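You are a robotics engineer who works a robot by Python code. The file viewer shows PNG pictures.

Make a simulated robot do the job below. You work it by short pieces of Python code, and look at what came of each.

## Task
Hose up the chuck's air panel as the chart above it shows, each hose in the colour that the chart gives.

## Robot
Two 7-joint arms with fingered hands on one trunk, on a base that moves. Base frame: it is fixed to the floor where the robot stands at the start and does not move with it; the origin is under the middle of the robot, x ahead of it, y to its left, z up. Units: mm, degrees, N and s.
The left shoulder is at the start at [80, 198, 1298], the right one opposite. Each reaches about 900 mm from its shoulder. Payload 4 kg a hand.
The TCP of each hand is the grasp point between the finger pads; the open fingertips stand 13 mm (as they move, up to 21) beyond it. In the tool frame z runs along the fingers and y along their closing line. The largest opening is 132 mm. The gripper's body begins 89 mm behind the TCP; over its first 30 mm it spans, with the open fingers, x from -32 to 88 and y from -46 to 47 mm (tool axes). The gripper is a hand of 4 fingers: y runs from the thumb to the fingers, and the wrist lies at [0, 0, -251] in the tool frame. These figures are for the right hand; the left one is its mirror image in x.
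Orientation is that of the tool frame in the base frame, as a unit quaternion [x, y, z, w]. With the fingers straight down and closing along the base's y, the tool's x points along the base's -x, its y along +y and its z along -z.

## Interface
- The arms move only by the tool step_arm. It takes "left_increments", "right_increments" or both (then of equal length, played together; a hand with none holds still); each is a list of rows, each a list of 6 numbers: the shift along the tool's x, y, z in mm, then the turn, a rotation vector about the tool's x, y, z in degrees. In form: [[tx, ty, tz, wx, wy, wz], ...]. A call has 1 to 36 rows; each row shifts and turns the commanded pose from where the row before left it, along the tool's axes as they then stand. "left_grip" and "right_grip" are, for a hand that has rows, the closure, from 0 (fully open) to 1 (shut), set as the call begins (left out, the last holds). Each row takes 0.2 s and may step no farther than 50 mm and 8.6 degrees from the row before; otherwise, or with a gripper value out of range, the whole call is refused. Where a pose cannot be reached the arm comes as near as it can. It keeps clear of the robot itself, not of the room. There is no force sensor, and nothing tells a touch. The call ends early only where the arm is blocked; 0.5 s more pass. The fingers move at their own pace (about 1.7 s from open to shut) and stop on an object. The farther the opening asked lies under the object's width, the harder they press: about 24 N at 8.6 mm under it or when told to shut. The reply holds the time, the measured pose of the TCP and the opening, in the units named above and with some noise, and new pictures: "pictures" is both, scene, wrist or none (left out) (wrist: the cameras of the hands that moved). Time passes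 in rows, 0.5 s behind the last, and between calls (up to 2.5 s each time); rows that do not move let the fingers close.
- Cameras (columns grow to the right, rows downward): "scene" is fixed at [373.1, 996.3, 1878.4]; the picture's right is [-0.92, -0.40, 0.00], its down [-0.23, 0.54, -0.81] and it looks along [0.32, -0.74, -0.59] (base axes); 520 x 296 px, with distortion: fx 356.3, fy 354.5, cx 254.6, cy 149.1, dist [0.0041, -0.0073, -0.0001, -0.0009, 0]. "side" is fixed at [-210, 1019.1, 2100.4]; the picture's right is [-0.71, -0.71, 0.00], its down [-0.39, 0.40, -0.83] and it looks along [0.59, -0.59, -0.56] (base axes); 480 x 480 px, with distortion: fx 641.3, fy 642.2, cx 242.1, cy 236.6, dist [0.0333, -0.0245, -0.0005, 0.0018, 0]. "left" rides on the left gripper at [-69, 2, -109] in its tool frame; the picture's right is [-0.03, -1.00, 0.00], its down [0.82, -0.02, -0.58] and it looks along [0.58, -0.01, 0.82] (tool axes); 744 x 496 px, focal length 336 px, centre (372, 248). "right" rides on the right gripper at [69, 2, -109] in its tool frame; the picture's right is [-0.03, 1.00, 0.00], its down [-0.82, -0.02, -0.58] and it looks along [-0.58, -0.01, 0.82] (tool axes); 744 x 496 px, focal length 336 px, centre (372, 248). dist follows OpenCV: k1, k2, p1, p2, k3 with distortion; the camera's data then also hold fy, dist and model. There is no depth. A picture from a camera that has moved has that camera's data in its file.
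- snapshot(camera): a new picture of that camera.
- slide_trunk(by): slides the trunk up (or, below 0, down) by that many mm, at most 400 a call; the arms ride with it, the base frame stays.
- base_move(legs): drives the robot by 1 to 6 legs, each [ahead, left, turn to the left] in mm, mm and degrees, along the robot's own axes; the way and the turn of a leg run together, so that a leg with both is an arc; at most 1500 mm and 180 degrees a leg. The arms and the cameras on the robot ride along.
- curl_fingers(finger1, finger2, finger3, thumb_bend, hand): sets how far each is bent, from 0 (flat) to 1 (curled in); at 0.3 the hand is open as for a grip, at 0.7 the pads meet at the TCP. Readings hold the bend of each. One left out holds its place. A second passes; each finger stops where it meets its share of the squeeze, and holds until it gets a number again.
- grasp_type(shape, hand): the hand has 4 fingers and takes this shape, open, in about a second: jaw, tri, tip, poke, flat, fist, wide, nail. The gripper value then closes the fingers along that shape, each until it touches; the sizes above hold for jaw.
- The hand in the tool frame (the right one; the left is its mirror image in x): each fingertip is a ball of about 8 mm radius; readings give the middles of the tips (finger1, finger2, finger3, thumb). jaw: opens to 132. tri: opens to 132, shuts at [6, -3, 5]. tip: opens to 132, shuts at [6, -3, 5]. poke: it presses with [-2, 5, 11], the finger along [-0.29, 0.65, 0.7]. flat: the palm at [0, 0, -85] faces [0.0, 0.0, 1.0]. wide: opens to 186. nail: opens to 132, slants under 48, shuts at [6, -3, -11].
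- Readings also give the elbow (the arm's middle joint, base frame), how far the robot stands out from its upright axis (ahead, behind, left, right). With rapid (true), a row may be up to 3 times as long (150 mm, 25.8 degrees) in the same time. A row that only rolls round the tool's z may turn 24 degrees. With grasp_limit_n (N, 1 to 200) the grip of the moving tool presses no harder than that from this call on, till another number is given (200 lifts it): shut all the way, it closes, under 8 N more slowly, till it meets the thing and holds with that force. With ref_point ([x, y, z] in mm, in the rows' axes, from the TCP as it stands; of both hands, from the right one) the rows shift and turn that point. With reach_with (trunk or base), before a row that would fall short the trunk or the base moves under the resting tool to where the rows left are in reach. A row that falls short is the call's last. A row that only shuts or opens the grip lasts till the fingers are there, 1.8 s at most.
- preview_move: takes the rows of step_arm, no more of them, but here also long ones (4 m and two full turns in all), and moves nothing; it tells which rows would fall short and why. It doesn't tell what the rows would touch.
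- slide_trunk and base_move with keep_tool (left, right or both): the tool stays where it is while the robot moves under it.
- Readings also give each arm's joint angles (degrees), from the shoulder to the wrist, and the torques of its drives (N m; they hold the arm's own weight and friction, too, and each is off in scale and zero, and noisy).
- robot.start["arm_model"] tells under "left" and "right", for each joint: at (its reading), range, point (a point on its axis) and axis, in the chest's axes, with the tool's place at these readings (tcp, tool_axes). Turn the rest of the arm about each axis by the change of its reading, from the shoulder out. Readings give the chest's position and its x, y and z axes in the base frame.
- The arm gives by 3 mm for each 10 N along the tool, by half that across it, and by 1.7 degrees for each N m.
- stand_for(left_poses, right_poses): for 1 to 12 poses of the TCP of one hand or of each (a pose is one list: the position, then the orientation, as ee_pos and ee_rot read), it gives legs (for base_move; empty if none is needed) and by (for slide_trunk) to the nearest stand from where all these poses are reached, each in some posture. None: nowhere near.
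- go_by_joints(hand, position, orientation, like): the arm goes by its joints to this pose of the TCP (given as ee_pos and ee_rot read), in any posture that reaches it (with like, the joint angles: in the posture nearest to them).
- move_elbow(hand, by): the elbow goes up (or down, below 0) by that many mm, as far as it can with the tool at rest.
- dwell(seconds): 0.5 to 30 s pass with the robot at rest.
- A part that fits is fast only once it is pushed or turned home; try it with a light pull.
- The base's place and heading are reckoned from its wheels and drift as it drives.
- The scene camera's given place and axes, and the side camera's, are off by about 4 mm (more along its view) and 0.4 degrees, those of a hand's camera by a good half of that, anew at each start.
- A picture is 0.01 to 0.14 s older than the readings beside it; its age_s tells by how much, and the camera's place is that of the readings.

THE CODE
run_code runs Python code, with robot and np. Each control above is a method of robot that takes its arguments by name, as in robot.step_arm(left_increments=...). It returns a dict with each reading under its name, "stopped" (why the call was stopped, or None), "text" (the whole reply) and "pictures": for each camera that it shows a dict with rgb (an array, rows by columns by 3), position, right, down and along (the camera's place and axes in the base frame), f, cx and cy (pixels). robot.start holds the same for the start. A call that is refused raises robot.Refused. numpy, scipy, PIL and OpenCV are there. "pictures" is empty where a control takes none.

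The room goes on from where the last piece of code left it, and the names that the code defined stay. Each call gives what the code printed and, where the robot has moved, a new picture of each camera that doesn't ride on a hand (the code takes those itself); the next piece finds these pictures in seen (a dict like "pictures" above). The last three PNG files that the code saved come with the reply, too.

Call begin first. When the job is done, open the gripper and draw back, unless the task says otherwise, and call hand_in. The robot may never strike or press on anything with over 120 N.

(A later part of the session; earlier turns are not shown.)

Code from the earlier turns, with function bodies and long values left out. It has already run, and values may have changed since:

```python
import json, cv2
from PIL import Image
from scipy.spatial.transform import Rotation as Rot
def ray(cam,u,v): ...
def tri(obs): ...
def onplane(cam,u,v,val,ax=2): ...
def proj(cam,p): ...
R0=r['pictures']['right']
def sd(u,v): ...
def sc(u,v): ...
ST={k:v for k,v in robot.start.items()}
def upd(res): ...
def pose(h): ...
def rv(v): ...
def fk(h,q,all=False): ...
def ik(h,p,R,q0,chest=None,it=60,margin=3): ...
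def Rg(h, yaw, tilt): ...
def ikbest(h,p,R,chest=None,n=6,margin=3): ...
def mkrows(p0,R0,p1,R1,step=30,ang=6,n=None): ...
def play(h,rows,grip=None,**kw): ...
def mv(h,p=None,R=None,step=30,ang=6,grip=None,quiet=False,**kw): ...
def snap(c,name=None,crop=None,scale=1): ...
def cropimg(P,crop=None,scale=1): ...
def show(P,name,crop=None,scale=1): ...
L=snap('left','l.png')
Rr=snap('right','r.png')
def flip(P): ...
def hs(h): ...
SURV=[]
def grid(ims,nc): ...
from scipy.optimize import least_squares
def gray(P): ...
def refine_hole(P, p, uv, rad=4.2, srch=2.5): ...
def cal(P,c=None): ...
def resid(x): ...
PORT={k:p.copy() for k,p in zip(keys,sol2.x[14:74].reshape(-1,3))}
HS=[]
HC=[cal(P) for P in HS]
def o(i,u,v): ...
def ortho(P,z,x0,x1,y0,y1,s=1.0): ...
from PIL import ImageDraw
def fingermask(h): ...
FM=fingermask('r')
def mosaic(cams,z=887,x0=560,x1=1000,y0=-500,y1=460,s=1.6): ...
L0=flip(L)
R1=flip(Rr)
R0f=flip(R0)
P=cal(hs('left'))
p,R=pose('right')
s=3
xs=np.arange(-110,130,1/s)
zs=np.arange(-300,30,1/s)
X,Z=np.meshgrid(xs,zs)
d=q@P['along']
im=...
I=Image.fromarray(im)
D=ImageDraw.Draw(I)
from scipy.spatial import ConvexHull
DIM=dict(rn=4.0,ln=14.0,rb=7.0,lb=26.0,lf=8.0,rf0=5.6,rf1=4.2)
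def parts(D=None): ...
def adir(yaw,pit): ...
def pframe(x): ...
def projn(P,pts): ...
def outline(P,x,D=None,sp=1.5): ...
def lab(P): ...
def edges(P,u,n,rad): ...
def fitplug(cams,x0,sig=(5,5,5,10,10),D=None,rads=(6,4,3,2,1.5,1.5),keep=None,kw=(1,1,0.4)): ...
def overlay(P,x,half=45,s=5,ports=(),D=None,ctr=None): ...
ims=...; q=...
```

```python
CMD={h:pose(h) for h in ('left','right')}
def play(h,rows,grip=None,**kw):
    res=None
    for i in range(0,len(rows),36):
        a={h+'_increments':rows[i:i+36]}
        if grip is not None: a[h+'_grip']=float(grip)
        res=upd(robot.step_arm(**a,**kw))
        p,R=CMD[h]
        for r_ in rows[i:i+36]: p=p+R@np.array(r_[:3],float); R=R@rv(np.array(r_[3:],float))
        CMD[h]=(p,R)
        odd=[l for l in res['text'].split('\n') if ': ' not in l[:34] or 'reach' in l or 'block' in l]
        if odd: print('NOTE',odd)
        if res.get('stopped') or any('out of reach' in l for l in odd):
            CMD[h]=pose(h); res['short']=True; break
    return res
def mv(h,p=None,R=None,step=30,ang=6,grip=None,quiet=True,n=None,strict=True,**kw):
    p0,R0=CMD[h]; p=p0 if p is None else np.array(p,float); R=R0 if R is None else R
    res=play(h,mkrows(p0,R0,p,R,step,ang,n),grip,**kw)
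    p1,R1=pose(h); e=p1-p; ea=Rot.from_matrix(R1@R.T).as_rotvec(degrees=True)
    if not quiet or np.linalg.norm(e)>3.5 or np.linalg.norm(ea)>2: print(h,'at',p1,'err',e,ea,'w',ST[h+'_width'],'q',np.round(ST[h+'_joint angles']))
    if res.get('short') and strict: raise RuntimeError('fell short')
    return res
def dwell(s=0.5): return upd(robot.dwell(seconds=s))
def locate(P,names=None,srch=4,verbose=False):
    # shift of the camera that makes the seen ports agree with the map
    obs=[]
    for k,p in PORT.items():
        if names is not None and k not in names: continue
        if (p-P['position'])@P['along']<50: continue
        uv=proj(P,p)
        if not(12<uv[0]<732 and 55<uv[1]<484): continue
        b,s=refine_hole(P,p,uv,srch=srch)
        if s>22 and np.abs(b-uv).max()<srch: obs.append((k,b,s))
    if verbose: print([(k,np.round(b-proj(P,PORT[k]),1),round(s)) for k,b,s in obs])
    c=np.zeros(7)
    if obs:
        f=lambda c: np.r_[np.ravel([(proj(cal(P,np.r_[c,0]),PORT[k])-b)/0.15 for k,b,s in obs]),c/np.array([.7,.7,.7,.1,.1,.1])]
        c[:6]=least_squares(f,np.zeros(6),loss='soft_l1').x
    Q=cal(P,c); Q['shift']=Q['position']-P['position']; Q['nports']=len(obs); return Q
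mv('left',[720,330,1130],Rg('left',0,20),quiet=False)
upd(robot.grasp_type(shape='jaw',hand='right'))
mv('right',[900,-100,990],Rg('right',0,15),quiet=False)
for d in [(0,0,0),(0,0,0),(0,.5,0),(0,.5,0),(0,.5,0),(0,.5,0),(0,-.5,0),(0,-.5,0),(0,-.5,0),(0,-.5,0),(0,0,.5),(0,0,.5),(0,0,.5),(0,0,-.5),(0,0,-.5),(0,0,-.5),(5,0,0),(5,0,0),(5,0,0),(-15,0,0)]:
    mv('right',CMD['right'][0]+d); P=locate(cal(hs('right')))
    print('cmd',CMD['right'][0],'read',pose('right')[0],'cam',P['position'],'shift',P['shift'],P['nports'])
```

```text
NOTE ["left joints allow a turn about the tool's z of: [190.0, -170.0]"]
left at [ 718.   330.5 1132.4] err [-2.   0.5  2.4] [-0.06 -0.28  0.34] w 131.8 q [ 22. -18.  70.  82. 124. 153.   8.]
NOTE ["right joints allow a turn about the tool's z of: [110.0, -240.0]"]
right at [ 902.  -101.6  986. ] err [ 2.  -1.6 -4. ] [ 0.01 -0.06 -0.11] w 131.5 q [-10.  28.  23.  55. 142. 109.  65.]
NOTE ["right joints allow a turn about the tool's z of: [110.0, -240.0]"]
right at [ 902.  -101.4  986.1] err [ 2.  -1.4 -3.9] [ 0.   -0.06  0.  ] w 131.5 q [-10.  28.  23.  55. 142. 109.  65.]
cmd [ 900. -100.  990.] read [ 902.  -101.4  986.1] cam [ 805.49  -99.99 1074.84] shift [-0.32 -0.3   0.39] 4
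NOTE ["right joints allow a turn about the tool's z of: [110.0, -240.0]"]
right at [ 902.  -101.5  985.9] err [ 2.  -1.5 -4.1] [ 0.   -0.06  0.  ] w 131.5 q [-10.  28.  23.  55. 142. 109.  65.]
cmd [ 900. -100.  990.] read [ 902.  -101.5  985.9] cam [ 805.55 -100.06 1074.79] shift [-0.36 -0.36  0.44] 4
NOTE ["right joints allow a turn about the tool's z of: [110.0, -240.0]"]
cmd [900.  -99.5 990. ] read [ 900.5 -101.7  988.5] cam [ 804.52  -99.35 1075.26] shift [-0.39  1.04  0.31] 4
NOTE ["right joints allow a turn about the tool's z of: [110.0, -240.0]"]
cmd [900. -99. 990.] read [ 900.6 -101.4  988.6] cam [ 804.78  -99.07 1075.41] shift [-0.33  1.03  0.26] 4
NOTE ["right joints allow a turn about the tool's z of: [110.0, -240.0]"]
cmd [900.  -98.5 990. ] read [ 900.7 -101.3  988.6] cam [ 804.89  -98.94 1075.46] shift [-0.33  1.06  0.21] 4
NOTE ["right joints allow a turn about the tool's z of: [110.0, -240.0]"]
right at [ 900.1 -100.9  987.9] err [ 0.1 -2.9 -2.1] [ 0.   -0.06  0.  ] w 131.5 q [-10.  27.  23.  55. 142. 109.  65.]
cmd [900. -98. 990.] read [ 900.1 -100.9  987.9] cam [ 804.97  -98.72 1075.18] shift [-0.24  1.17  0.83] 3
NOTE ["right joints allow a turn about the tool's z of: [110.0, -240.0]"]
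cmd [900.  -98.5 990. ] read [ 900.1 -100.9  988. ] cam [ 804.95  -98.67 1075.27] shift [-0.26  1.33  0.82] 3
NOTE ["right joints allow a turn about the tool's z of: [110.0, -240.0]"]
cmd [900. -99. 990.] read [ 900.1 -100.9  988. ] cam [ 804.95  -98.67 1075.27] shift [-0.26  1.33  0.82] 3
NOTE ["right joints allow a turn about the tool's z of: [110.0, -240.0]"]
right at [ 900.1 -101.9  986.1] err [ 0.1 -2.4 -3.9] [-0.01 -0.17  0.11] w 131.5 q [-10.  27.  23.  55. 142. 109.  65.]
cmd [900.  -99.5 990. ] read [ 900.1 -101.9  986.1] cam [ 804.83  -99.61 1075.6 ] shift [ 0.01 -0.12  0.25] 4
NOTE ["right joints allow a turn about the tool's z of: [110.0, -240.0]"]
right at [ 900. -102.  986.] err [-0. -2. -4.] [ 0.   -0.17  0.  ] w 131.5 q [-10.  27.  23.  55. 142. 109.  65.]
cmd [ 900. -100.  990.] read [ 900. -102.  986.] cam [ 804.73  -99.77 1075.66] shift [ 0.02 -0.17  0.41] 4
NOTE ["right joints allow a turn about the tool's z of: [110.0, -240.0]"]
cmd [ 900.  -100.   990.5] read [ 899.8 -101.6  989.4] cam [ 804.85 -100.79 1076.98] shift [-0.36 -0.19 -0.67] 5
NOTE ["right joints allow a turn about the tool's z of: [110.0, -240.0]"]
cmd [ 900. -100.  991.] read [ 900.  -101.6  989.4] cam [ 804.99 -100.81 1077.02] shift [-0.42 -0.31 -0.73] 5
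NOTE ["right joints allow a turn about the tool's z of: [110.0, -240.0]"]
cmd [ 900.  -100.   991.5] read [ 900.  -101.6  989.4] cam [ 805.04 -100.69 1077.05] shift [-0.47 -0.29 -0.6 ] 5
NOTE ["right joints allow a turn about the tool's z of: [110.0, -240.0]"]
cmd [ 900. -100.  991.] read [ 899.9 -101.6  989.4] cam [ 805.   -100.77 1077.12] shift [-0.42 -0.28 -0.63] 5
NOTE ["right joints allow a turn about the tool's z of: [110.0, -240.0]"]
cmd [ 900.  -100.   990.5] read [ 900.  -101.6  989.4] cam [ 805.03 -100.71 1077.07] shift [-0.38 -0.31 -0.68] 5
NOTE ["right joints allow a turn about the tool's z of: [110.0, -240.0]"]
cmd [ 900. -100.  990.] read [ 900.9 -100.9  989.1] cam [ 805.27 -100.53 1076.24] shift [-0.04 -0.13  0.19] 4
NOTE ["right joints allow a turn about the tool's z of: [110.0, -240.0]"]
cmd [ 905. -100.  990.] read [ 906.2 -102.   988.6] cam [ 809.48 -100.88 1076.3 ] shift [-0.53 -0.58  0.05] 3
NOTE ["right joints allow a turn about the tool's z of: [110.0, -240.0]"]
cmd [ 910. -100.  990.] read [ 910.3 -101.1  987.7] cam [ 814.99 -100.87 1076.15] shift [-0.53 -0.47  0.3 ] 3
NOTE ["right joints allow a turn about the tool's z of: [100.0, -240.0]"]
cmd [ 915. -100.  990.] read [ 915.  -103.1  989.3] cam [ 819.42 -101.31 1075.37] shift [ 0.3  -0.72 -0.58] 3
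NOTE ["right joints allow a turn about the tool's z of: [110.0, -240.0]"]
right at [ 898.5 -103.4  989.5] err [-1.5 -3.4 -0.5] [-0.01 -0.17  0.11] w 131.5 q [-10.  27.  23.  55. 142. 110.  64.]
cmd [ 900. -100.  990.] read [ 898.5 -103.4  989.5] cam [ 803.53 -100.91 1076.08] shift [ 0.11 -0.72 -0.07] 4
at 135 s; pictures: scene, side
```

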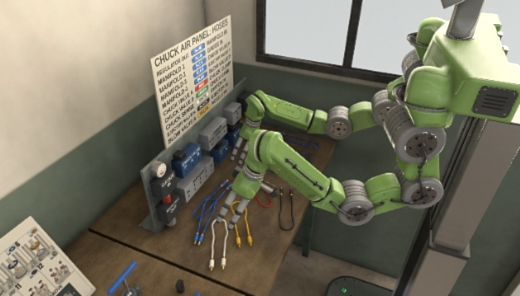

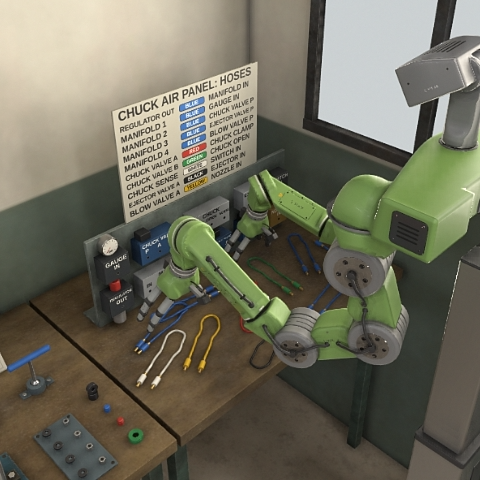

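```python
def play(h,rows,grip=None,**kw):
    res=None
    for i in range(0,len(rows),36):
        a={h+'_increments':rows[i:i+36]}
        if grip is not None: a[h+'_grip']=float(grip)
        res=upd(robot.step_arm(**a,**kw))
        p,R=CMD[h]
        for r_ in rows[i:i+36]: p=p+R@np.array(r_[:3],float); R=R@rv(np.array(r_[3:],float))
        CMD[h]=(p,R)
        odd=[l for l in res['text'].split('\n') if (': ' not in l[:34] or 'reach' in l or 'block' in l) and 'allow a turn' not in l]
        if odd: print('NOTE',odd)
        if res.get('stopped') or any('out of reach' in l for l in odd):
            CMD[h]=pose(h); res['short']=True; break
    return res
def portpix(P,k,srch=4): return refine_hole(P,PORT[k],proj(P,PORT[k]),srch=srch)[0]
P=cal(hs('right')); u0=portpix(P,'EA'); c0=CMD['right'][0].copy(); Pref=P
def eff(P):
    u=portpix(P,'EA'); a=onplane(Pref,*u,PORT['EA'][0],0)-onplane(Pref,*u0,PORT['EA'][0],0); return -a[1:]
seq=[(0,.5,0)]*6+[(0,-.5,0)]*8+[(0,1,0)]*3+[(0,-2,0)]+[(0,0,.5)]*6+[(0,0,-.5)]*8+[(0,0,1)]*3+[(0,0,-2)]
for d in seq:
    mv('right',CMD['right'][0]+d); a=eff(cal(hs('right'))); dwell(0.5); b=eff(cal(hs('right')))
    print('cmd',(CMD['right'][0]-c0)[1:],'seen',a,b,'read',pose('right')[0]-c0)
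```

```text
cmd [0.5 0. ] seen [ 1.47 -0.95] [ 1.44 -1.08] read [-1.6 -1.7 -1.7]
right at [ 898.2 -101.7  988.4] err [-1.8 -2.7 -1.6] [ 0.   -0.06  0.  ] w 131.5 q [-10.  27.  23.  55. 142. 110.  64.]
cmd [1. 0.] seen [ 1.46 -1.02] [ 1.45 -1.01] read [-1.7 -1.7 -1.7]
cmd [1.5 0. ] seen [ 2.5  -0.94] [ 2.6  -0.94] read [-0.6  0.3 -2.6]
cmd [2. 0.] seen [ 2.74 -0.65] [ 2.86 -0.46] read [-0.2  0.5 -2.4]
cmd [2.5 0. ] seen [ 2.86 -0.46] [ 2.86 -0.46] read [-0.2  0.5 -2.4]
cmd [3. 0.] seen [ 3.97 -0.3 ] [ 3.99 -0.3 ] read [-0.3  1.2 -1.3]
cmd [2.5 0. ] seen [ 3.3  -1.16] [ 3.34 -0.65] read [-0.5  1.7 -1.8]
cmd [2. 0.] seen [ 2.29 -0.29] [ 2.43 -0.16] read [ 0.5 -0.6 -1.7]
cmd [1.5 0. ] seen [1.42 0.13] [1.38 0.12] read [ 1.  -0.1 -1.4]
cmd [1. 0.] seen [1.55 0.29] [1.56 0.43] read [ 1.2  0.  -1.3]
cmd [0.5 0. ] seen [1.56 0.43] [1.56 0.43] read [ 1.2  0.  -1.3]
cmd [0. 0.] seen [0.66 0.59] [0.49 0.49] read [ 0.4 -2.6 -0.6]
cmd [-0.5  0. ] seen [0.4 0.5] [0.34 0.24] read [-0.9 -2.3 -1.1]
cmd [-1.  0.] seen [-0.56  0.35] [-0.71  0.28] read [-1.1 -3.2 -0.3]
cmd [0. 0.] seen [0.36 0.54] [0.45 0.53] read [-0.5 -1.9 -0.5]
cmd [1. 0.] seen [ 1.42 -0.58] [ 1.54 -0.31] read [-1.5 -0.6 -1.1]
cmd [2. 0.] seen [ 2.76 -0.19] [2.89 0.01] read [-0.3  0.6 -1.3]
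cmd [0. 0.] seen [1.06 0.55] [0.93 0.46] read [-0.8 -2.  -1.5]
cmd [0.  0.5] seen [0.86 0.46] [0.93 0.47] read [-0.8 -2.  -1.5]
cmd [0. 1.] seen [1.22 1.9 ] [1.19 1.86] read [-0.1 -1.8 -0. ]
cmd [0.  1.5] seen [0.15 1.99] [0.14 1.88] read [ 0.8 -1.6  0.5]
cmd [0. 2.] seen [0.07 1.95] [0.07 1.95] read [ 0.8 -1.6  0.5]
cmd [0.  2.5] seen [0.07 2.79] [-0.05  2.66] read [-0.3 -2.1  0.8]
cmd [0. 3.] seen [-0.06  2.73] [-0.05  2.72] read [-0.3 -2.1  0.8]
cmd [0.  2.5] seen [0.12 2.08] [0.17 2.14] read [-1.1 -1.8  1.5]
cmd [0. 2.] seen [0.29 2.5 ] [0.44 2.55] read [-0.8 -1.6  1.7]
cmd [0.  1.5] seen [0.55 1.72] [0.68 2.03] read [ 0.2 -2.2  0.3]
right at [ 899.  -103.1  987.4] err [-1.  -3.1 -3.6] [ 0.   -0.06  0.  ] w 131.5 q [-10.  27.  23.  55. 142. 110.  64.]
cmd [0. 1.] seen [0.53 0.61] [0.53 0.65] read [-1.  -3.1 -2.7]
right at [ 899.  -103.1  987.4] err [-1.  -3.1 -3.1] [ 0.   -0.06  0.  ] w 131.5 q [-10.  27.  23.  55. 142. 110.  64.]
cmd [0.  0.5] seen [0.51 0.66] [0.51 0.66] read [-1.  -3.1 -2.6]
cmd [0. 0.] seen [ 0.34 -0.64] [ 0.39 -0.5 ] read [-0.4 -1.4 -0.8]
cmd [ 0.  -0.5] seen [ 0.54 -1.34] [ 0.6  -1.03] read [-0.  -1.9 -2.2]
cmd [ 0. -1.] seen [ 0.6  -1.06] [ 0.59 -1.06] read [-0.  -1.9 -2.3]
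cmd [0. 0.] seen [-0.06  0.54] [-0.14 -0.49] read [-0.1 -2.5 -1.6]
cmd [0. 1.] seen [0.12 0.93] [0.09 0.79] read [ 0.2 -2.7 -0.8]
cmd [0. 2.] seen [0.34 2.28] [0.34 2.23] read [ 0.4 -1.8  1. ]
cmd [0. 0.] seen [0.35 0.64] [0.45 0.48] read [-0.5 -2.  -1.7]
at 169 s; pictures: scene, side
```

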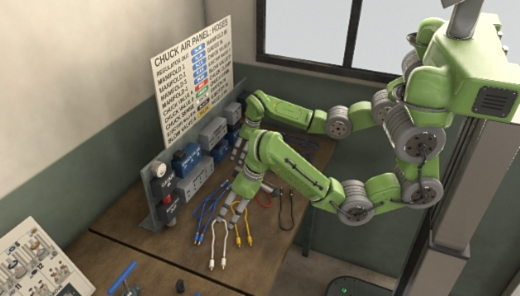

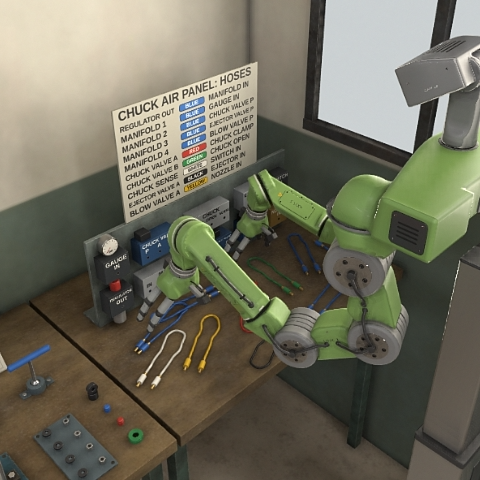

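```python
def sgn(h): return 1 if h=='right' else -1
def TIP(h): return np.array([-18.*sgn(h),0,5])
def tcp_for(h,pinch,R): return np.array(pinch,float)-R@TIP(h)
def reach(h,pinch,yaw,tilt=15,chest=None):
    R=Rg(h,yaw,tilt); p=tcp_for(h,pinch,R); out=[]
    for br in (1,-1):
        best=None
        for q7 in (-120,0,120):
            q,e=ik(h,p,R,[0,10,45,60,135 if br>0 else 45,115*br,q7],chest,margin=2)
            if np.sign(q[5])==br and (best is None or e<best[1]): best=(q,e)
        out.append(('%s'%np.round(best[0]).astype(int) if best[1]<1 else 'no(%.0f)'%best[1]) if best else 'no')
    return out
print(ST['chest position'])
plugs={'blk1':(708,-54,-70),'blk2':(670,-67,-70),'E1':(654,-95,103),'C1':(769,-243,150),'D1':(878,-402,-5),'grn':(735,-136,176),'red':(895,-78,-44),'yel':(701,273,122),'wht':(747,394,110),'A':(883,342,110),'B':(905,2,-96)}
for k,(x,y,yaw) in plugs.items():
    for h in ('left','right'):
        print(k,h,*reach(h,np.array([x,y,890])-28*adir(yaw,0),yaw))
for k in ('RG','MI','M2','M4','EA','BP','NZ','GA','CB','OP','SW'):
    for h in ('left','right'): print(k,h,*reach(h,PORT[k]-[13,0,0],0))
```

```text
[229.5, 1.5, 1418.4]
blk1 left [-22  -2  22  82 155 112   7] [ -22  -11   42   66   45 -106 -104]
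blk1 right [-34   7  21  71 119 128 146] [ -34   -2   43   53   27 -120   54]
blk2 left [-27  -7  22  88 154 112  11] [ -26  -18   45   71   44 -106 -100]
blk2 right [-36  -9  41  65 121 126 149] [ -36  -12   48   60   28 -123   57]
E1 left [ -47   34   23   25  134  115 -158] [ -47   35   17   31   33 -118  100]
E1 right [  1 -11  33  78 147 131 -59] [   1  -16   43   70   60 -127 -147]
C1 left no(128) no(131)
C1 right [  10   45   14   15  150  108 -106] [  10   45   12   19   41 -110  145]
D1 left no(136) no(139)
D1 right [ 23  20  21  51 157  93  44] [ 23  25   8  61  34 -96 -79]
grn left no(49) no(49)
grn right [  -5   30   31   19  144  116 -119] [  -5   30   25   27   44 -120  141]
red left [-22  38   3  45 161  87  41] [-22  33  19  32  30 -83 -90]
red right [-21  36   8  43 137  96 127] [-21  36   8  43  16 -96   6]
yel left [ -3   4  34  56 121 130 166] [  -3    5   32   58   35 -131   80]
yel right no(22) no(5)
wht left [ 11  18  16  60 124 120 147] [  11   10   40   39   22 -112   46]
wht right no(82) no(83)
A left no(25) no(27)
A right no(125) no(140)
B left no(37) no(29)
B right no(87) no(79)
RG left [  9  48   8  31 157  87  55] [  9  49   7  33  28 -87 -74]
RG right no(127) no(126)
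MI left [  0  42  19  26 155  87  65] [  0  42  19  26  25 -87 -65]
MI right no(78) no(79)
M2 left [ -8  50   1  40 151  90  72] [ -8  49   2  39  24 -90 -55]
M2 right no(42) no(43)
M4 left [-16  58  -1  25 152  81  84] [-16  57   6  17  18 -78 -51]
M4 right no(12) no(12)
EA left no(36) no(37)
EA right [ -9  49   1  41 151  91  73] [ -9  46  10  33  24 -89 -54]
BP left no(74) no(76)
BP right [  0  40  21  28 154  88  64] [  0  40  21  28  26 -88 -64]
NZ left no(149) no(148)
NZ right [ 14  50   7  29 159  86  50] [ 14  49  13  22  28 -83 -81]
GA left [  9  44  23  39 147 111  45] [   9   42   32   28   36 -106  -66]
GA right no(103) no(106)
CB left [ -9  48  10  51 139 116  60] [  -9   43   23   40   34 -111  -45]
CB right no(20) no(21)
OP left [-23  63   5  28 144  99  82] [-23  62   8  25  24 -98 -37]
OP right [-15  46  28  26 143 104  72] [ -15   51   10   45   33 -112  -39]
SW left no(125) no(128)
SW right [ 14  49  11  47 146 113  39] [  14   46   19   40   40 -111  -68]
at 169 s; pictures: none, as the robot has not moved
```

```python
def can(h,pinch,yaw,tilt,chest):
    R=Rg(h,yaw,tilt); p=tcp_for(h,pinch,R)
    for q7 in (0,-120,120):
        q,e=ik(h,p,R,[0,10,45,60,135,115,q7],chest,margin=4,it=40)
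        if e<1 and q[5]>0: return True
    return False
chs=[(x,1,z) for x in (230,280) for z in (1250,1300,1350,1400)]
print(chs)
for k,(x,y,yaw) in plugs.items():
    print(k.ljust(5),[''.join(h[0] if can(h,np.array([x,y,890])-28*adir(yaw,0),yaw,15,c) else '-' for h in ('left','right')) for c in chs])
for k in ('RG','MI','M2','M3','M4','EP','EA','BP','NZ','GA','CB','CL','OP','SE','SW'):
    print(k.ljust(5),[''.join(h[0] if can(h,PORT[k]-[5,0,0],0,15,c) else '-' for h in ('left','right')) for c in chs])
```

```text
[(230, 1, 1250), (230, 1, 1300), (230, 1, 1350), (230, 1, 1400), (280, 1, 1250), (280, 1, 1300), (280, 1, 1350), (280, 1, 1400)]
blk1  ['lr', 'lr', 'lr', 'lr', 'lr', 'lr', 'lr', 'lr']
blk2  ['lr', 'lr', 'lr', 'lr', 'lr', 'lr', 'lr', 'lr']
E1    ['lr', 'lr', 'lr', 'lr', '-r', 'lr', 'lr', 'lr']
C1    ['-r', '-r', '-r', '-r', '-r', '-r', '-r', '-r']
D1    ['-r', '-r', '-r', '-r', '-r', '-r', '-r', '-r']
grn   ['-r', '-r', '-r', '-r', 'lr', 'lr', 'lr', '-r']
red   ['lr', 'lr', 'lr', 'lr', 'lr', 'lr', 'lr', 'lr']
yel   ['lr', 'lr', 'lr', 'l-', '-r', 'lr', 'lr', 'l-']
wht   ['l-', 'l-', 'l-', 'l-', 'l-', 'l-', 'l-', 'l-']
A     ['l-', 'l-', '--', '--', 'l-', 'l-', 'l-', 'l-']
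B     ['l-', 'l-', '--', '--', 'l-', 'l-', 'l-', '--']
RG    ['l-', 'l-', 'l-', 'l-', 'l-', 'l-', 'l-', 'l-']
MI    ['l-', 'l-', 'l-', 'l-', 'l-', 'l-', 'l-', 'l-']
M2    ['l-', 'l-', 'l-', 'l-', 'lr', 'lr', 'lr', 'l-']
M3    ['l-', 'l-', 'l-', 'l-', 'lr', 'lr', 'lr', 'lr']
M4    ['lr', 'lr', 'lr', 'l-', 'lr', 'lr', 'lr', 'lr']
EP    ['lr', 'lr', '-r', '-r', 'lr', 'lr', 'lr', 'lr']
EA    ['-r', '-r', '-r', '-r', 'lr', 'lr', 'lr', 'lr']
BP    ['-r', '-r', '-r', '-r', '-r', '-r', '-r', '-r']
NZ    ['-r', '-r', '-r', '-r', '-r', '-r', '-r', '-r']
GA    ['l-', 'l-', 'l-', 'l-', 'l-', 'l-', 'l-', 'l-']
CB    ['l-', 'l-', 'l-', 'l-', 'lr', 'lr', 'lr', 'lr']
CL    ['lr', 'lr', 'lr', 'lr', 'lr', 'lr', 'lr', 'lr']
OP    ['lr', 'lr', 'lr', 'lr', 'lr', 'lr', 'lr', 'lr']
SE    ['-r', '-r', '-r', '-r', 'lr', 'lr', 'lr', 'lr']
SW    ['-r', '-r', '-r', '-r', '-r', '-r', '-r', '-r']
at 169 s; pictures: none, as the robot has not moved
```

```python
mv('right',[740,-220,1150],Rg('right',0,20)); mv('left',[740,220,1150],Rg('left',0,20))
upd(robot.slide_trunk(by=1330-ST['chest position'][2]))
res=upd(robot.base_move(legs=[[50,0,0]]))
print(ST['chest position'],ST['robot x, y, heading'],ST['stands out'],pose('left')[0],pose('right')[0])
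CMD={h:pose(h) for h in ('left','right')}
DIF={'left':[],'right':[]}; V2=[]
for h,lst in (('right',[(-280,1060,0,30),(-150,1040,0,25),(-40,1070,10,30)]),('left',[(40,1070,-10,30),(150,1040,0,25),(240,1060,0,30)])):
    for y,z,yaw,t in lst:
        mv(h,[880,y,z],Rg(h,yaw,t)); dwell(); V2.append(cal(hs(h))); DIF[h].append(np.r_[pose(h)[0]-CMD[h][0],Rot.from_matrix(pose(h)[1]@CMD[h][1].T).as_rotvec(degrees=True)])
        locate(V2[-1],srch=8,verbose=True)
    mv(h,[740,-260*sgn(h),1080],Rg(h,0,20))
print(np.array(DIF['left']),np.array(DIF['right']),ST['chest position'])
```

```text
right at [ 737.5 -223.3 1150.9] err [-2.5 -3.3  0.9] [-0.04 -0.04  0.23] w 131.5 q [  5. -20.  74.  80. 118. 152.  22.]
[284.4, 1.0, 1332.3] [278.6, 5.4, 0.0] [545.0, 275.0, 302.0, 309.0] [ 792.7  220.  1050.2] [ 791.8 -222.6 1047.8]
[('BA', array([ 0. , -0.2]), 43), ('BP', array([ 0.4, -0.1]), 42), ('EJ', array([0.2, 1.1]), 93), ('EP', array([1.3, 0. ]), 34), ('NZ', array([-1.,  0.]), 47), ('SW', array([-1.3,  1.1]), 46)]
[('BA', array([-1.6, -2.8]), 37), ('BP', array([-1.3, -2.6]), 37), ('EA', array([-0.4, -2.8]), 42), ('EJ', array([-1.9, -1.8]), 92), ('EP', array([ 0.1, -2.5]), 40), ('M2', array([ 1.3, -2.5]), 75), ('M3', array([ 1.2, -2.6]), 80), ('SE', array([ 0.1, -1.9]), 98)]
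right at [ 875.6  -40.7 1072.7] err [-4.4 -0.7  2.7] [-0.03 -0.25 -0.04] w 131.5 q [-19.   5.  50.  80. 126. 133.  47.]
[('BA', array([-0.8,  0.1]), 40), ('BP', array([-0.5,  0.2]), 42), ('CL', array([0.6, 0.8]), 96), ('EA', array([0.1, 0.3]), 54), ('EJ', array([-1. ,  0.8]), 97), ('EP', array([0.2, 0.4]), 47), ('M2', array([0.3, 0.6]), 79), ('M3', array([0.5, 0.5]), 76), ('M4', array([0.5, 0.5]), 83), ('OP', array([0.5, 0.7]), 113), ('RG', array([-0.1,  0.7]), 23), ('SE', array([0.2, 0.8]), 116)]
[('CB', array([1.1, 0. ]), 50), ('CL', array([-0.6, -0.2]), 77), ('M1', array([ 1.1, -1.5]), 63), ('M2', array([ 0.6, -1.4]), 62), ('M3', array([ 0.3, -1.3]), 58), ('M4', array([-0.3, -1.4]), 56), ('MI', array([ 1.5, -1.6]), 65), ('OP', array([-1.2, -0.1]), 76), ('SE', array([-1.9, -0.1]), 73)]
left at [ 879.1  146.6 1040. ] err [-0.9 -3.4  0. ] [ 0.3  -0.29 -0.29] w 131.8 q [ -7.   6.  42.  85. 125. 137.  44.]
[('CA', array([-0.6,  0.2]), 53), ('CB', array([-1.1,  0.4]), 52), ('CP', array([-0.3,  0.1]), 53), ('M1', array([-0.4, -0.5]), 53), ('M2', array([-0.5, -0.5]), 54), ('M3', array([-0.8, -0.5]), 56), ('M4', array([-1. , -0.5]), 59), ('MI', array([-0.3, -0.6]), 51)]
[('CA', array([-1.4,  0.2]), 53), ('CL', array([-1.7, -0.1]), 77), ('CP', array([-1.3,  0.1]), 60), ('GA', array([-1.3,  0.1]), 46), ('M1', array([-1.1,  0. ]), 63), ('M2', array([-1.2, -0.1]), 64), ('M4', array([-1.5, -0.3]), 59), ('MI', array([-1.1,  0. ]), 66), ('RG', array([-1.1,  0.1]), 23)]
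[[-1.4  -1.4  -0.5  -0.07 -0.13  0.01]
 [-1.   -3.4  -0.1   0.3  -0.29 -0.29]
 [-1.4  -0.7   0.8   0.17 -0.13 -0.19]] [[-2.5   0.8   2.6  -0.03 -0.27  0.11]
 [-2.    0.9   2.7   0.16 -0.18 -0.2 ]
 [-4.3  -0.9   2.6  -0.03 -0.25 -0.04]] [278.5, 0.9, 1354.0]
at 194 s; pictures: scene, side
```

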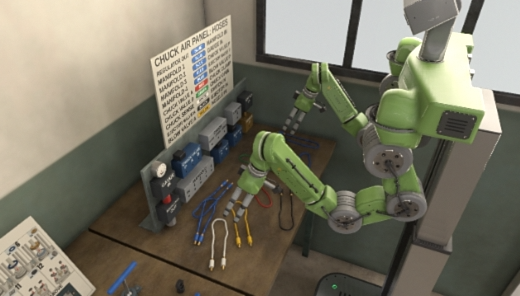

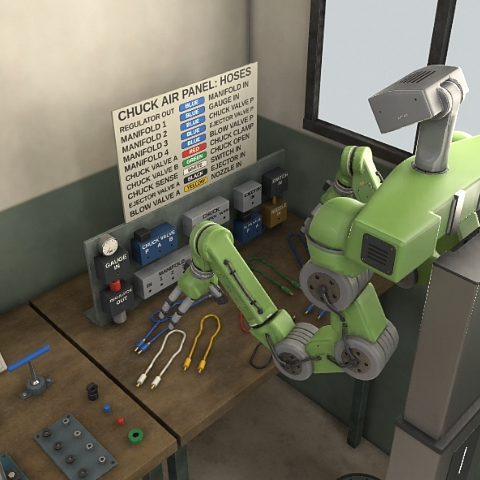

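```python
obs=[]
for i,P in enumerate(V2):
    for k,p in PORT.items():
        uv=proj(P,p)
        if 12<uv[0]<732 and 55<uv[1]<484:
            b,s=refine_hole(P,p,uv,srch=4)
            if s>35: obs.append((i,k,b))
def f(x):
    cams=[cal(P,np.r_[x[4+6*i:10+6*i],0]) for i,P in enumerate(V2)]; c=np.array([982,0,1000.])
    return np.r_[np.ravel([(proj(cams[i],c+rv([0,0,x[3]])@(PORT[k]-c)+x[:3])-b)/0.15 for i,k,b in obs]),(x[4:].reshape(-1,6)/[.6,.6,.6,.08,.08,.08]).ravel()]
s_=least_squares(f,np.zeros(40),loss='soft_l1'); print(s_.x[:4],np.sqrt(np.mean(s_.fun**2)))
c=np.array([982,0,1000.]); PORT={k:c+rv([0,0,s_.x[3]])@(p-c)+s_.x[:3] for k,p in PORT.items()}
PYAW=-0.57+s_.x[3]
for h in DIF:
    d=np.mean(DIF[h],0); CMD[h]=(CMD[h][0]+d[:3],rv(d[3:])@CMD[h][1])
def sync(h,g=0.25):
    p,R=CMD[h]; p1,R1=pose(h); CMD[h]=(p+g*(p1-p),rv(g*Rot.from_matrix(R1@R.T).as_rotvec(degrees=True))@R)
ZP=887.7
def hover(h,x,y,yaw,hgt=45,tilt=15,back=29):
    R=Rg(h,yaw,tilt); mv(h,tcp_for(h,np.array([x,y,ZP+hgt])-back*adir(yaw,0),R),R); sync(h)
def find(h,x,y,yaw,name='a.png',s=5):
    P=cal(hs(h)); X,q=fitplug([P],[x,y,ZP,yaw,0],sig=(6,6,0.2,12,0.5),rads=(9,7,5,4,3,2,1.5)); print('plug',X,'q %.2f'%q)
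    return P,X,q
play('right',[[0]*6],grip=0.74)
hover('right',707,-54,-70,hgt=70)
res=upd(robot.curl_fingers(finger1=0,thumb_bend=0,hand='right')); dwell(1)
print(ST['right_fingertips'],ST['right_bend'])
P,X,q=find('right',707,-54,-70); show(P,'a.png'); overlay(P,X).save('b.png')
```

```text
[ 1.28  0.34 -0.48  0.08] 0.5794826184346367
[[17.8, 102.3, -13.2], [-17.8, 25.7, 4.8], [-18.0, -25.0, 4.6], [18.5, -99.2, -10.3]] [0.0, 0.6, 0.6, 0.25]
plug [708.82 -51.92 887.69 -70.28  -0.01] q 0.56
at 203 s; pictures: scene, side, a.png, b.png
```

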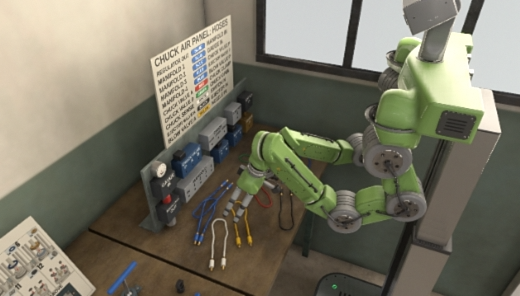

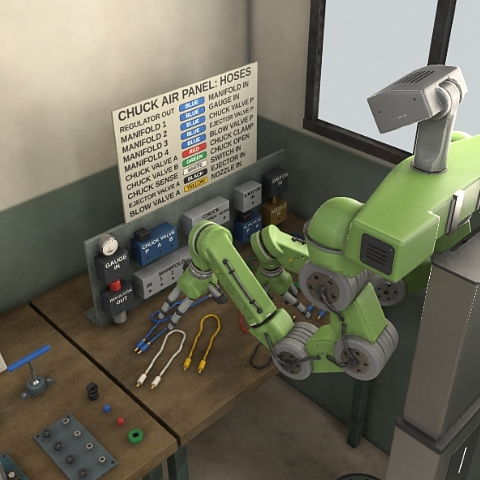

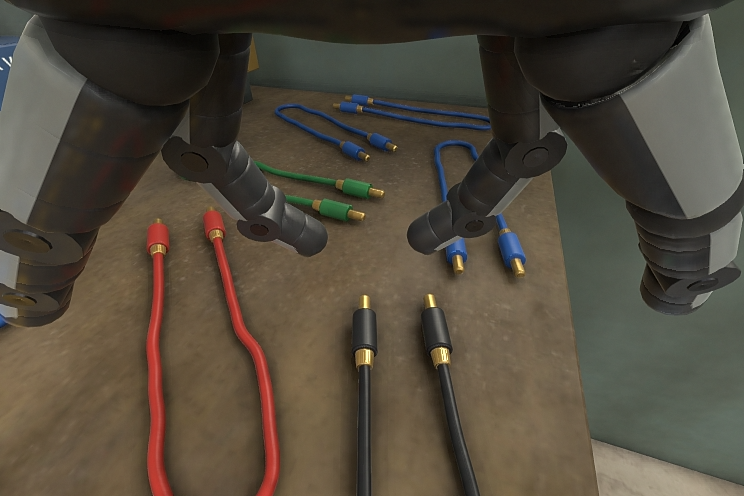

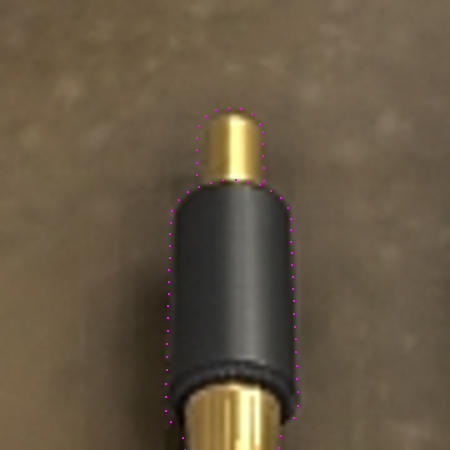

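```python
def lead(h,b):
    return upd(robot.curl_fingers(hand=h,**(dict(finger2=b,finger3=b))))
def trail(h,b):
    return upd(robot.curl_fingers(hand=h,**(dict(finger1=b,thumb_bend=b))))
lead('right',0.625); print(ST['right_fingertips'],ST['right_bend'])
hover('right',X[0],X[1],X[3],hgt=22)
P1,X1,q=find('right',X[0],X[1],X[3]); ims=[overlay(P1,X1,70,3)]
for hg in (8,4,2.5):
    hover('right',X1[0],X1[1],X1[3],hgt=hg); P=cal(hs('right')); X2,q=fitplug([P],X1,sig=(3,3,3,5,3)); print(hg,X2,q,pose('right')[0]-CMD['right'][0],ST['right_fingertips'],ST['right_joint torques']); ims.append(overlay(P,X2,70,3))
grid(ims,2).save('a.png')
```

```text
[[17.5, 104.0, -14.0], [-17.8, 21.3, 5.1], [-18.1, -21.3, 5.4], [18.4, -98.3, -10.7]] [0.0, 0.62, 0.62, 0.17]
plug [708.02 -50.53 887.68 -70.84  -0.03] q 0.58
8 [708.2  -51.87 886.58 -71.08  -2.13] 0.6670990113739498 [ 0.77  0.44 -0.13] [[17.5, 104.0, -14.0], [-17.8, 21.3, 5.1], [-18.1, -21.3, 5.4], [18.4, -98.3, -10.7]] [0.41, 9.69, 10.27, 6.4, -0.28, -0.37, 0.07]
4 [708.02 -50.75 885.53 -70.72  -1.83] 0.7353632153706118 [ 0.54 -1.81 -0.05] [[17.5, 104.0, -14.0], [-17.8, 21.3, 5.1], [-18.1, -21.3, 5.4], [18.4, -98.3, -10.7]] [-0.14, 10.82, 10.32, 5.97, -0.25, -0.35, 0.04]
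2.5 [708.5  -51.86 886.84 -70.7   -2.19] 0.6768304842763242 [-0.28 -0.46 -0.5 ] [[17.5, 104.0, -14.0], [-17.8, 21.3, 5.1], [-18.1, -21.3, 5.4], [18.4, -98.3, -10.7]] [0.18, 10.13, 10.35, 5.29, -0.2, -0.08, 0.03]
at 206 s; pictures: scene, side, a.png
```

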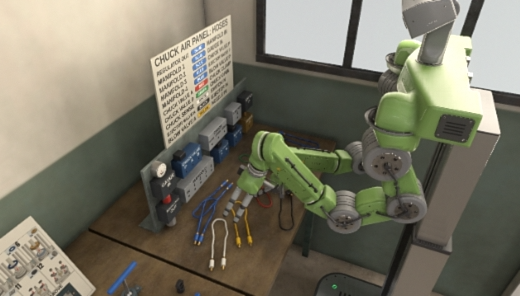

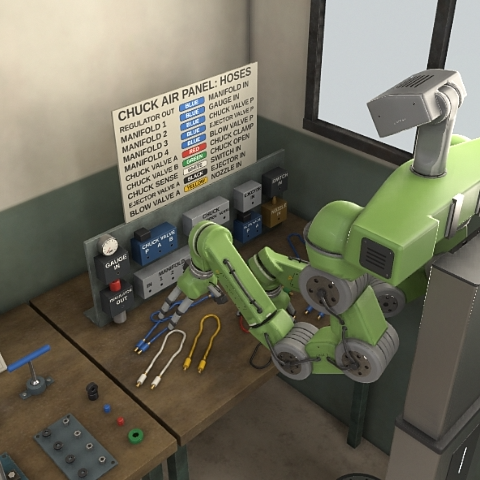

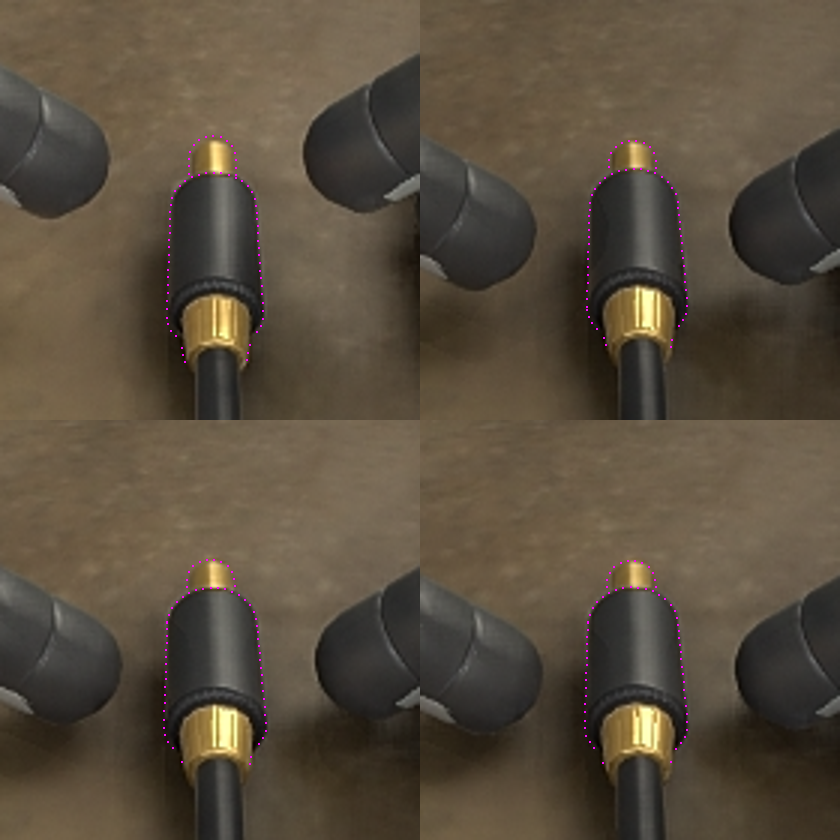

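```python
def inhand(P,X):
    # plug tip and axis in the camera's axes
    A=np.array([P['right'],P['down'],P['along']]); return A@(X[:3]-P['position']),A@adir(X[3],X[4])
for i in range(5):
    mv('right',CMD['right'][0]+[0,0,-1]); P=cal(hs('right')); X2,q=fitplug([P],X2,sig=(3,3,3,5,3))
    print('pinch z',(CMD['right'][0]+CMD['right'][1]@TIP('right'))[2],proj(P,X2[:3]-30*adir(X2[3],X2[4])),pose('right')[0]-CMD['right'][0],ST['right_fingertips'][1:3],ST['right_joint torques'])
    if abs(ST['right_fingertips'][1][2]-5.1)>0.8: break
overlay(P,X2,70,3).save('a.png')
```

```text
pinch z 889.0581786360445 [368.31 239.35] [1.32 1.54 1.1 ] [[-18.6, 20.1, 5.2], [-18.1, -21.3, 5.4]] [0.09, 9.34, 8.64, 4.82, 0.63, 0.31, 0.0]
pinch z 888.0581786360445 [368.47 238.22] [1.32 1.94 2.1 ] [[-17.7, 20.0, 5.7], [-18.1, -21.3, 5.4]] [-0.46, 7.09, 7.64, 3.83, 0.38, 0.52, 0.03]
pinch z 887.0581786360445 [365.13 234.65] [-0.38  0.54  0.1 ] [[-18.6, 22.0, 2.7], [-18.1, -20.9, 2.9]] [-0.14, 8.57, 9.15, 5.27, 0.2, 0.01, 0.09]
at 209 s; pictures: scene, side, a.png
```

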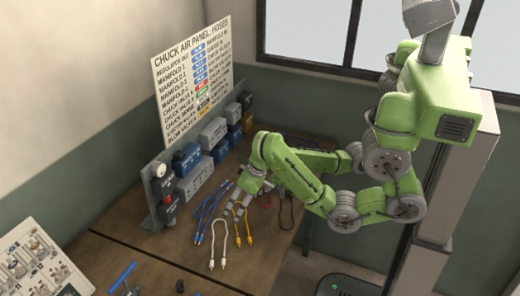

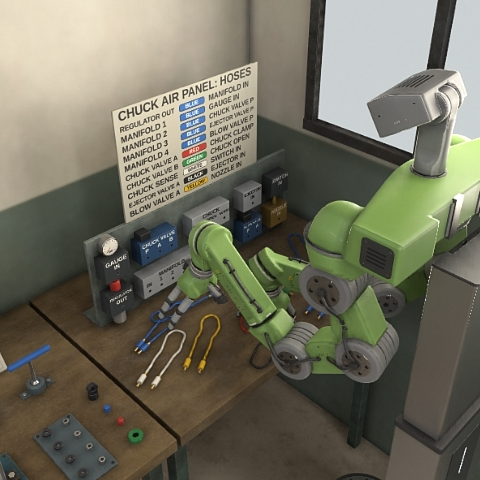

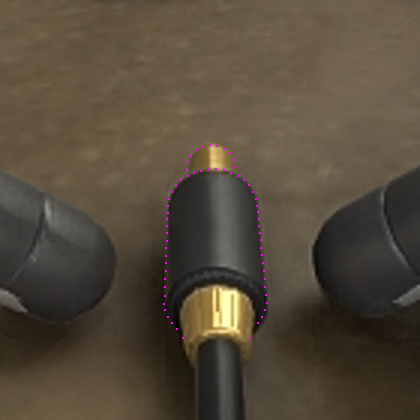

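```python
ZP=887.0
mv('right',CMD['right'][0]+[0,0,2.8])
res=lead('right',0.8); print(ST['right_fingertips'],ST['right_bend'],ST['right_width']); dwell(0.7); print(ST['right_fingertips'])
P=cal(hs('right')); X3,q=fitplug([P],X2,sig=(3,3,3,5,3)); ims=[overlay(P,X3,70,3)]; print(X3,q,*inhand(P,X3))
for dz in (12,50):
    mv('right',CMD['right'][0]+[0,0,dz],step=8); P=cal(hs('right')); X3,q=fitplug([P],X3+[0,0,dz,0,0],sig=(3,3,3,5,3)); ims.append(overlay(P,X3,70,3)); print(X3,q,*inhand(P,X3),ST['right_fingertips'])
grid(ims,3).save('a.png'); show(P,'b.png')
```

```text
[[17.5, 104.0, -14.0], [-17.6, 14.1, 2.8], [-17.9, -8.0, -0.9], [18.4, -98.3, -10.7]] [0.0, 0.67, 0.71, 0.17] 186.9
[[17.5, 104.0, -14.0], [-17.5, 13.5, 3.6], [-17.9, -8.0, -0.9], [18.4, -98.3, -10.7]]
[709.88 -53.72 886.14 -71.47  -3.56] 0.44670389587818465 [ -4.37 -22.16 171.32] [-0.02 -0.59  0.81]
[711.7  -52.87 897.81 -72.49  -3.49] 0.1399676201934064 [ -7.32 -24.18 171.34] [-0.   -0.59  0.81] [[17.5, 104.0, -14.0], [-17.3, 7.4, 2.1], [-18.6, -3.6, -0.8], [18.4, -98.3, -10.7]]
[713.55 -52.35 947.88 -71.9   -3.2 ] 0.30917582791469517 [ -8.32 -23.66 171.46] [-0.02 -0.6   0.8 ] [[17.5, 104.0, -14.0], [-17.3, 7.4, 2.1], [-18.6, -3.6, -0.8], [18.4, -98.3, -10.7]]
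at 214 s; pictures: scene, side, a.png, b.png
```

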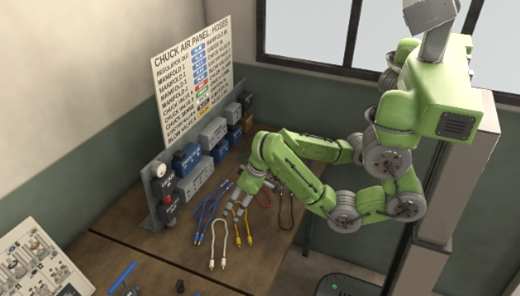

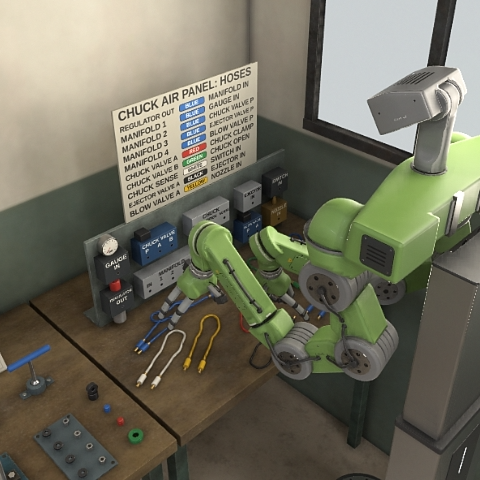

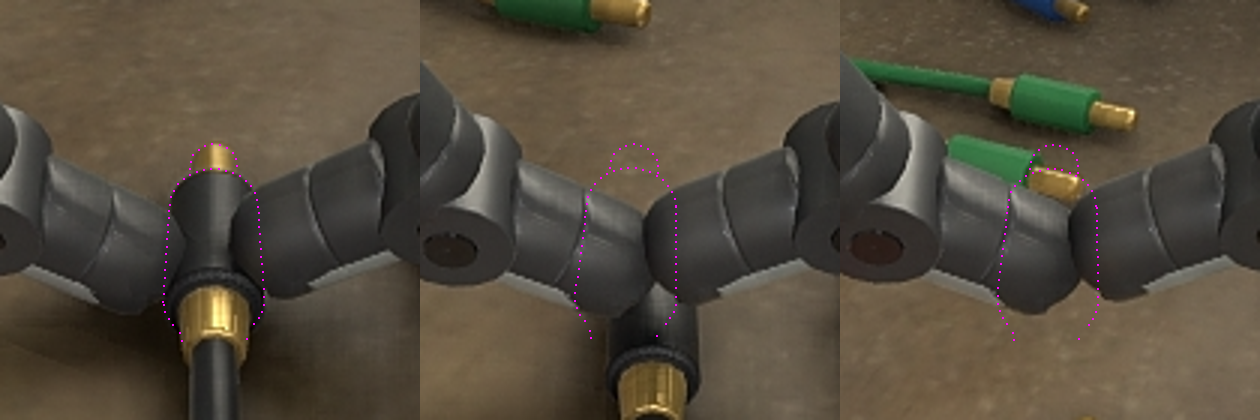

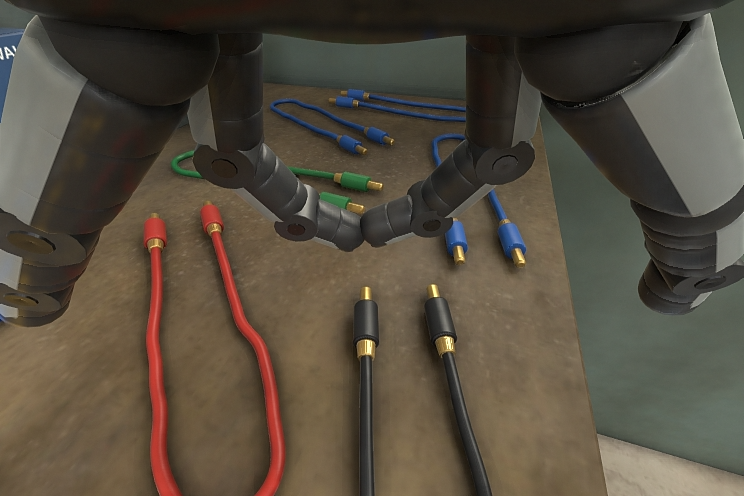

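```python
lead('right',0.625)
hover('right',X1[0],X1[1],X1[3],hgt=15)
P1,X1,q=find('right',X1[0],X1[1],X1[3])
hover('right',X1[0],X1[1],X1[3],hgt=2.2); print(ST['right_fingertips'],ST['right_joint torques'])
ims=[]
for b in (0.66,0.69):
    res=lead('right',b); print(ST['right_fingertips'],ST['right_bend'])
    P=cal(hs('right')); X3,q=fitplug([P],X1,sig=(3,3,3,5,3)); ims.append(overlay(P,X3,70,3)); print(X3,q,*inhand(P,X3))
for dz in (12,40):
    mv('right',CMD['right'][0]+[0,0,dz],step=8); P=cal(hs('right')); X3,q=fitplug([P],X3+[0,0,dz,0,0],sig=(3,3,3,5,3)); ims.append(overlay(P,X3,70,3)); print(X3,q,*inhand(P,X3),ST['right_fingertips'])
grid(ims,2).save('a.png')
```

```text
plug [708.25 -50.76 886.99 -71.94  -0.04] q 0.63
[[17.6, 103.6, -12.7], [-18.4, 19.7, 5.2], [-18.0, -21.4, 5.1], [18.4, -98.3, -10.7]] [0.21, 10.1, 9.73, 5.53, 0.17, -0.1, 0.07]
[[17.6, 103.6, -12.7], [-18.4, 16.9, 5.0], [-17.7, -13.7, 4.0], [18.4, -98.3, -10.7]] [0.0, 0.65, 0.67, 0.17]
[708.08 -50.79 888.19 -73.12   0.09] 0.24064472168684006 [ -1.32 -22.56 166.81] [-0.   -0.64  0.77]
[[17.6, 103.6, -12.7], [-17.9, 13.7, 6.2], [-17.6, -11.1, 6.2], [18.4, -98.3, -10.7]] [0.0, 0.67, 0.68, 0.17]
[709.85 -51.3  886.35 -71.83  -2.26] 0.47838003346533103 [ -3.73 -20.8  168.52] [-0.03 -0.61  0.79]
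[711.37 -51.33 896.86 -71.86  -2.81] 0.57245050182121 [ -3.81 -20.98 168.69] [-0.02 -0.6   0.8 ] [[17.6, 103.6, -12.7], [-17.9, 13.7, 6.2], [-17.6, -11.1, 6.2], [18.4, -98.3, -10.7]]
[711.8  -52.22 937.18 -69.14  -3.71] 0.26842243592772214 [ -7.78 -21.71 170.05] [-0.08 -0.59  0.81] [[17.6, 103.6, -12.7], [-17.9, 13.7, 6.2], [-17.6, -11.1, 6.2], [18.4, -98.3, -10.7]]
at 222 s; pictures: scene, side, a.png
```

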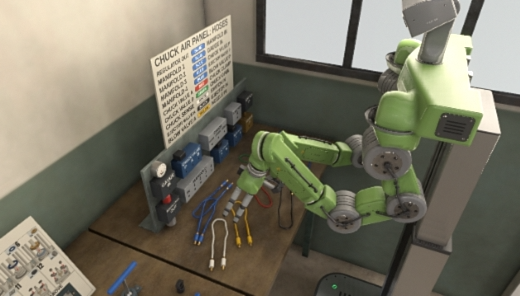

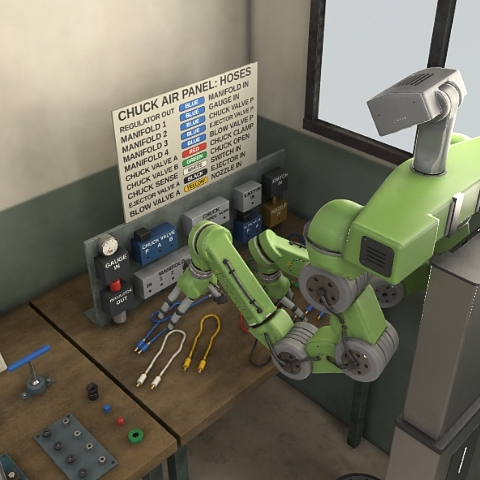

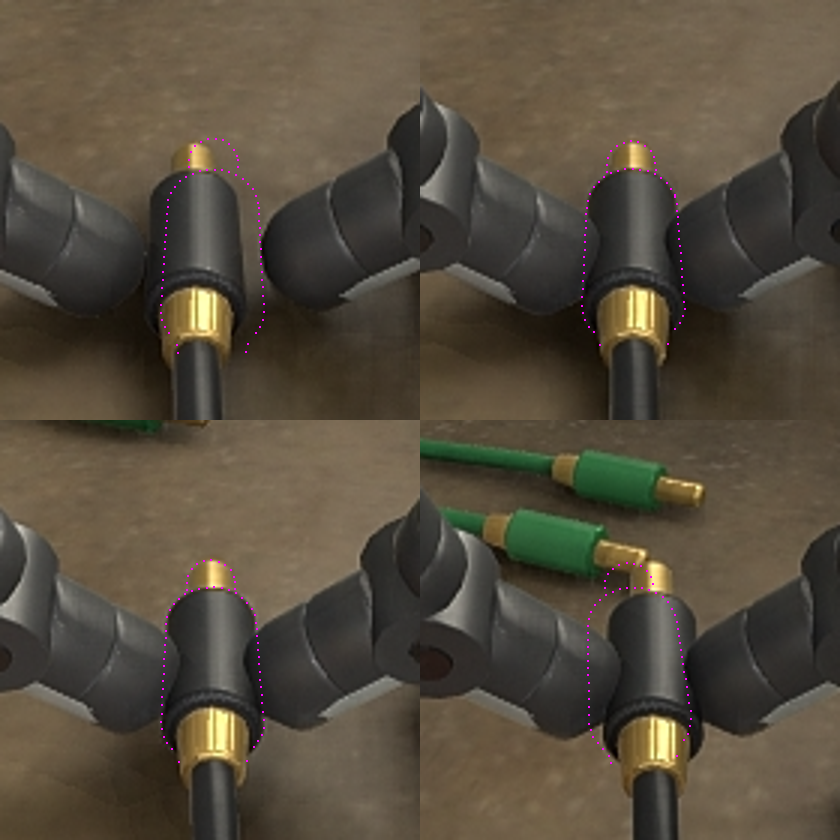

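```python
CIT={}
for h in ('left','right'):
    ps=[];Rs=[]
    for P in [cal(p) for p in SURV+HS]+V2:
        if P['hand']!=h: continue
        p,R=P['ee']; ps.append(R.T@(P['position']-p)); Rs.append(R.T@np.array([P['right'],P['down'],P['along']]).T)
    CIT[h]=(np.mean(ps,0),Rot.from_matrix(Rs).mean().as_matrix()); print(h,CIT[h][0],np.std(ps,0),len(ps))
def cam(h):
    P=cal(hs(h)); P['given']=P['position'].copy(); p,R=CMD[h]; P['position']=p+R@CIT[h][0]; P['right'],P['down'],P['along']=(R@CIT[h][1]).T; return P
def camR(P): return np.array([P['right'],P['down'],P['along']]).T
def tocam(P,X): A=camR(P); return A.T@(X[:3]-P['position']),A.T@adir(X[3],X[4])
def fromcam(P,c):
    A=camR(P); a=A@c[1]; return np.r_[P['position']+A@c[0],np.degrees(np.arctan2(a[1],a[0])),np.degrees(np.arcsin(a[2]))]
def totool(h,c): return CIT[h][0]+CIT[h][1]@c[0],CIT[h][1]@c[1]
def fromtool(h,t): return CIT[h][1].T@(t[0]-CIT[h][0]),CIT[h][1].T@t[1]
def keep_held(ci,P,l,u): return (l[:,0]>-20)|(l[:,0]<-37)
HELD={}
HELD['right']=(np.array([-3.8,-21,168.7]),np.array([-0.02,-0.6,0.8]))
def fitheld(h,P=None,sig=(1.5,1.5,1.5,3,3),rads=(4,3,2,1.5,1.5)):
    P=P or cam(h); X,q=fitplug([P],fromcam(P,HELD[h]),sig=sig,keep=keep_held,rads=rads); return P,X,q
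P,X,q=fitheld('right'); print(X,q,*totool('right',tocam(P,X))); ims=[overlay(P,X,50,4)]
trail('right',0.56); print(ST['right_fingertips'])
mv('right',CMD['right'][0]+[0,0,40],step=15)
R=Rg('right',PYAW,15)
mv('right',tcp_for('right',PORT['EA']-[29+45,0,-10],R),R,step=15,ang=4); sync('right')
P,X,q=fitheld('right'); print(X,q,*totool('right',tocam(P,X))); ims.append(overlay(P,X,50,4))
grid(ims,2).save('a.png'); show(P,'b.png')
```

```text
left [ -69.56   -0.5  -109.84] [0.83 0.96 0.94] 12
right [  68.98    1.42 -109.16] [0.85 0.86 0.89] 14
[709.98 -51.34 938.18 -72.32  -1.69] 0.7827982619943388 [-45.93   1.    16.08] [-0.96 -0.01  0.29]
[[18.8, 59.4, 10.3], [-17.4, 12.3, 6.3], [-18.0, -12.2, 6.3], [17.9, -36.9, 7.1]]
[ 938.87 -100.33  960.77   -1.15   -2.94] 0.09264555364663218 [-46.02   1.19  16.12] [-0.95 -0.01  0.31]
at 228 s; pictures: scene, side, a.png, b.png
```

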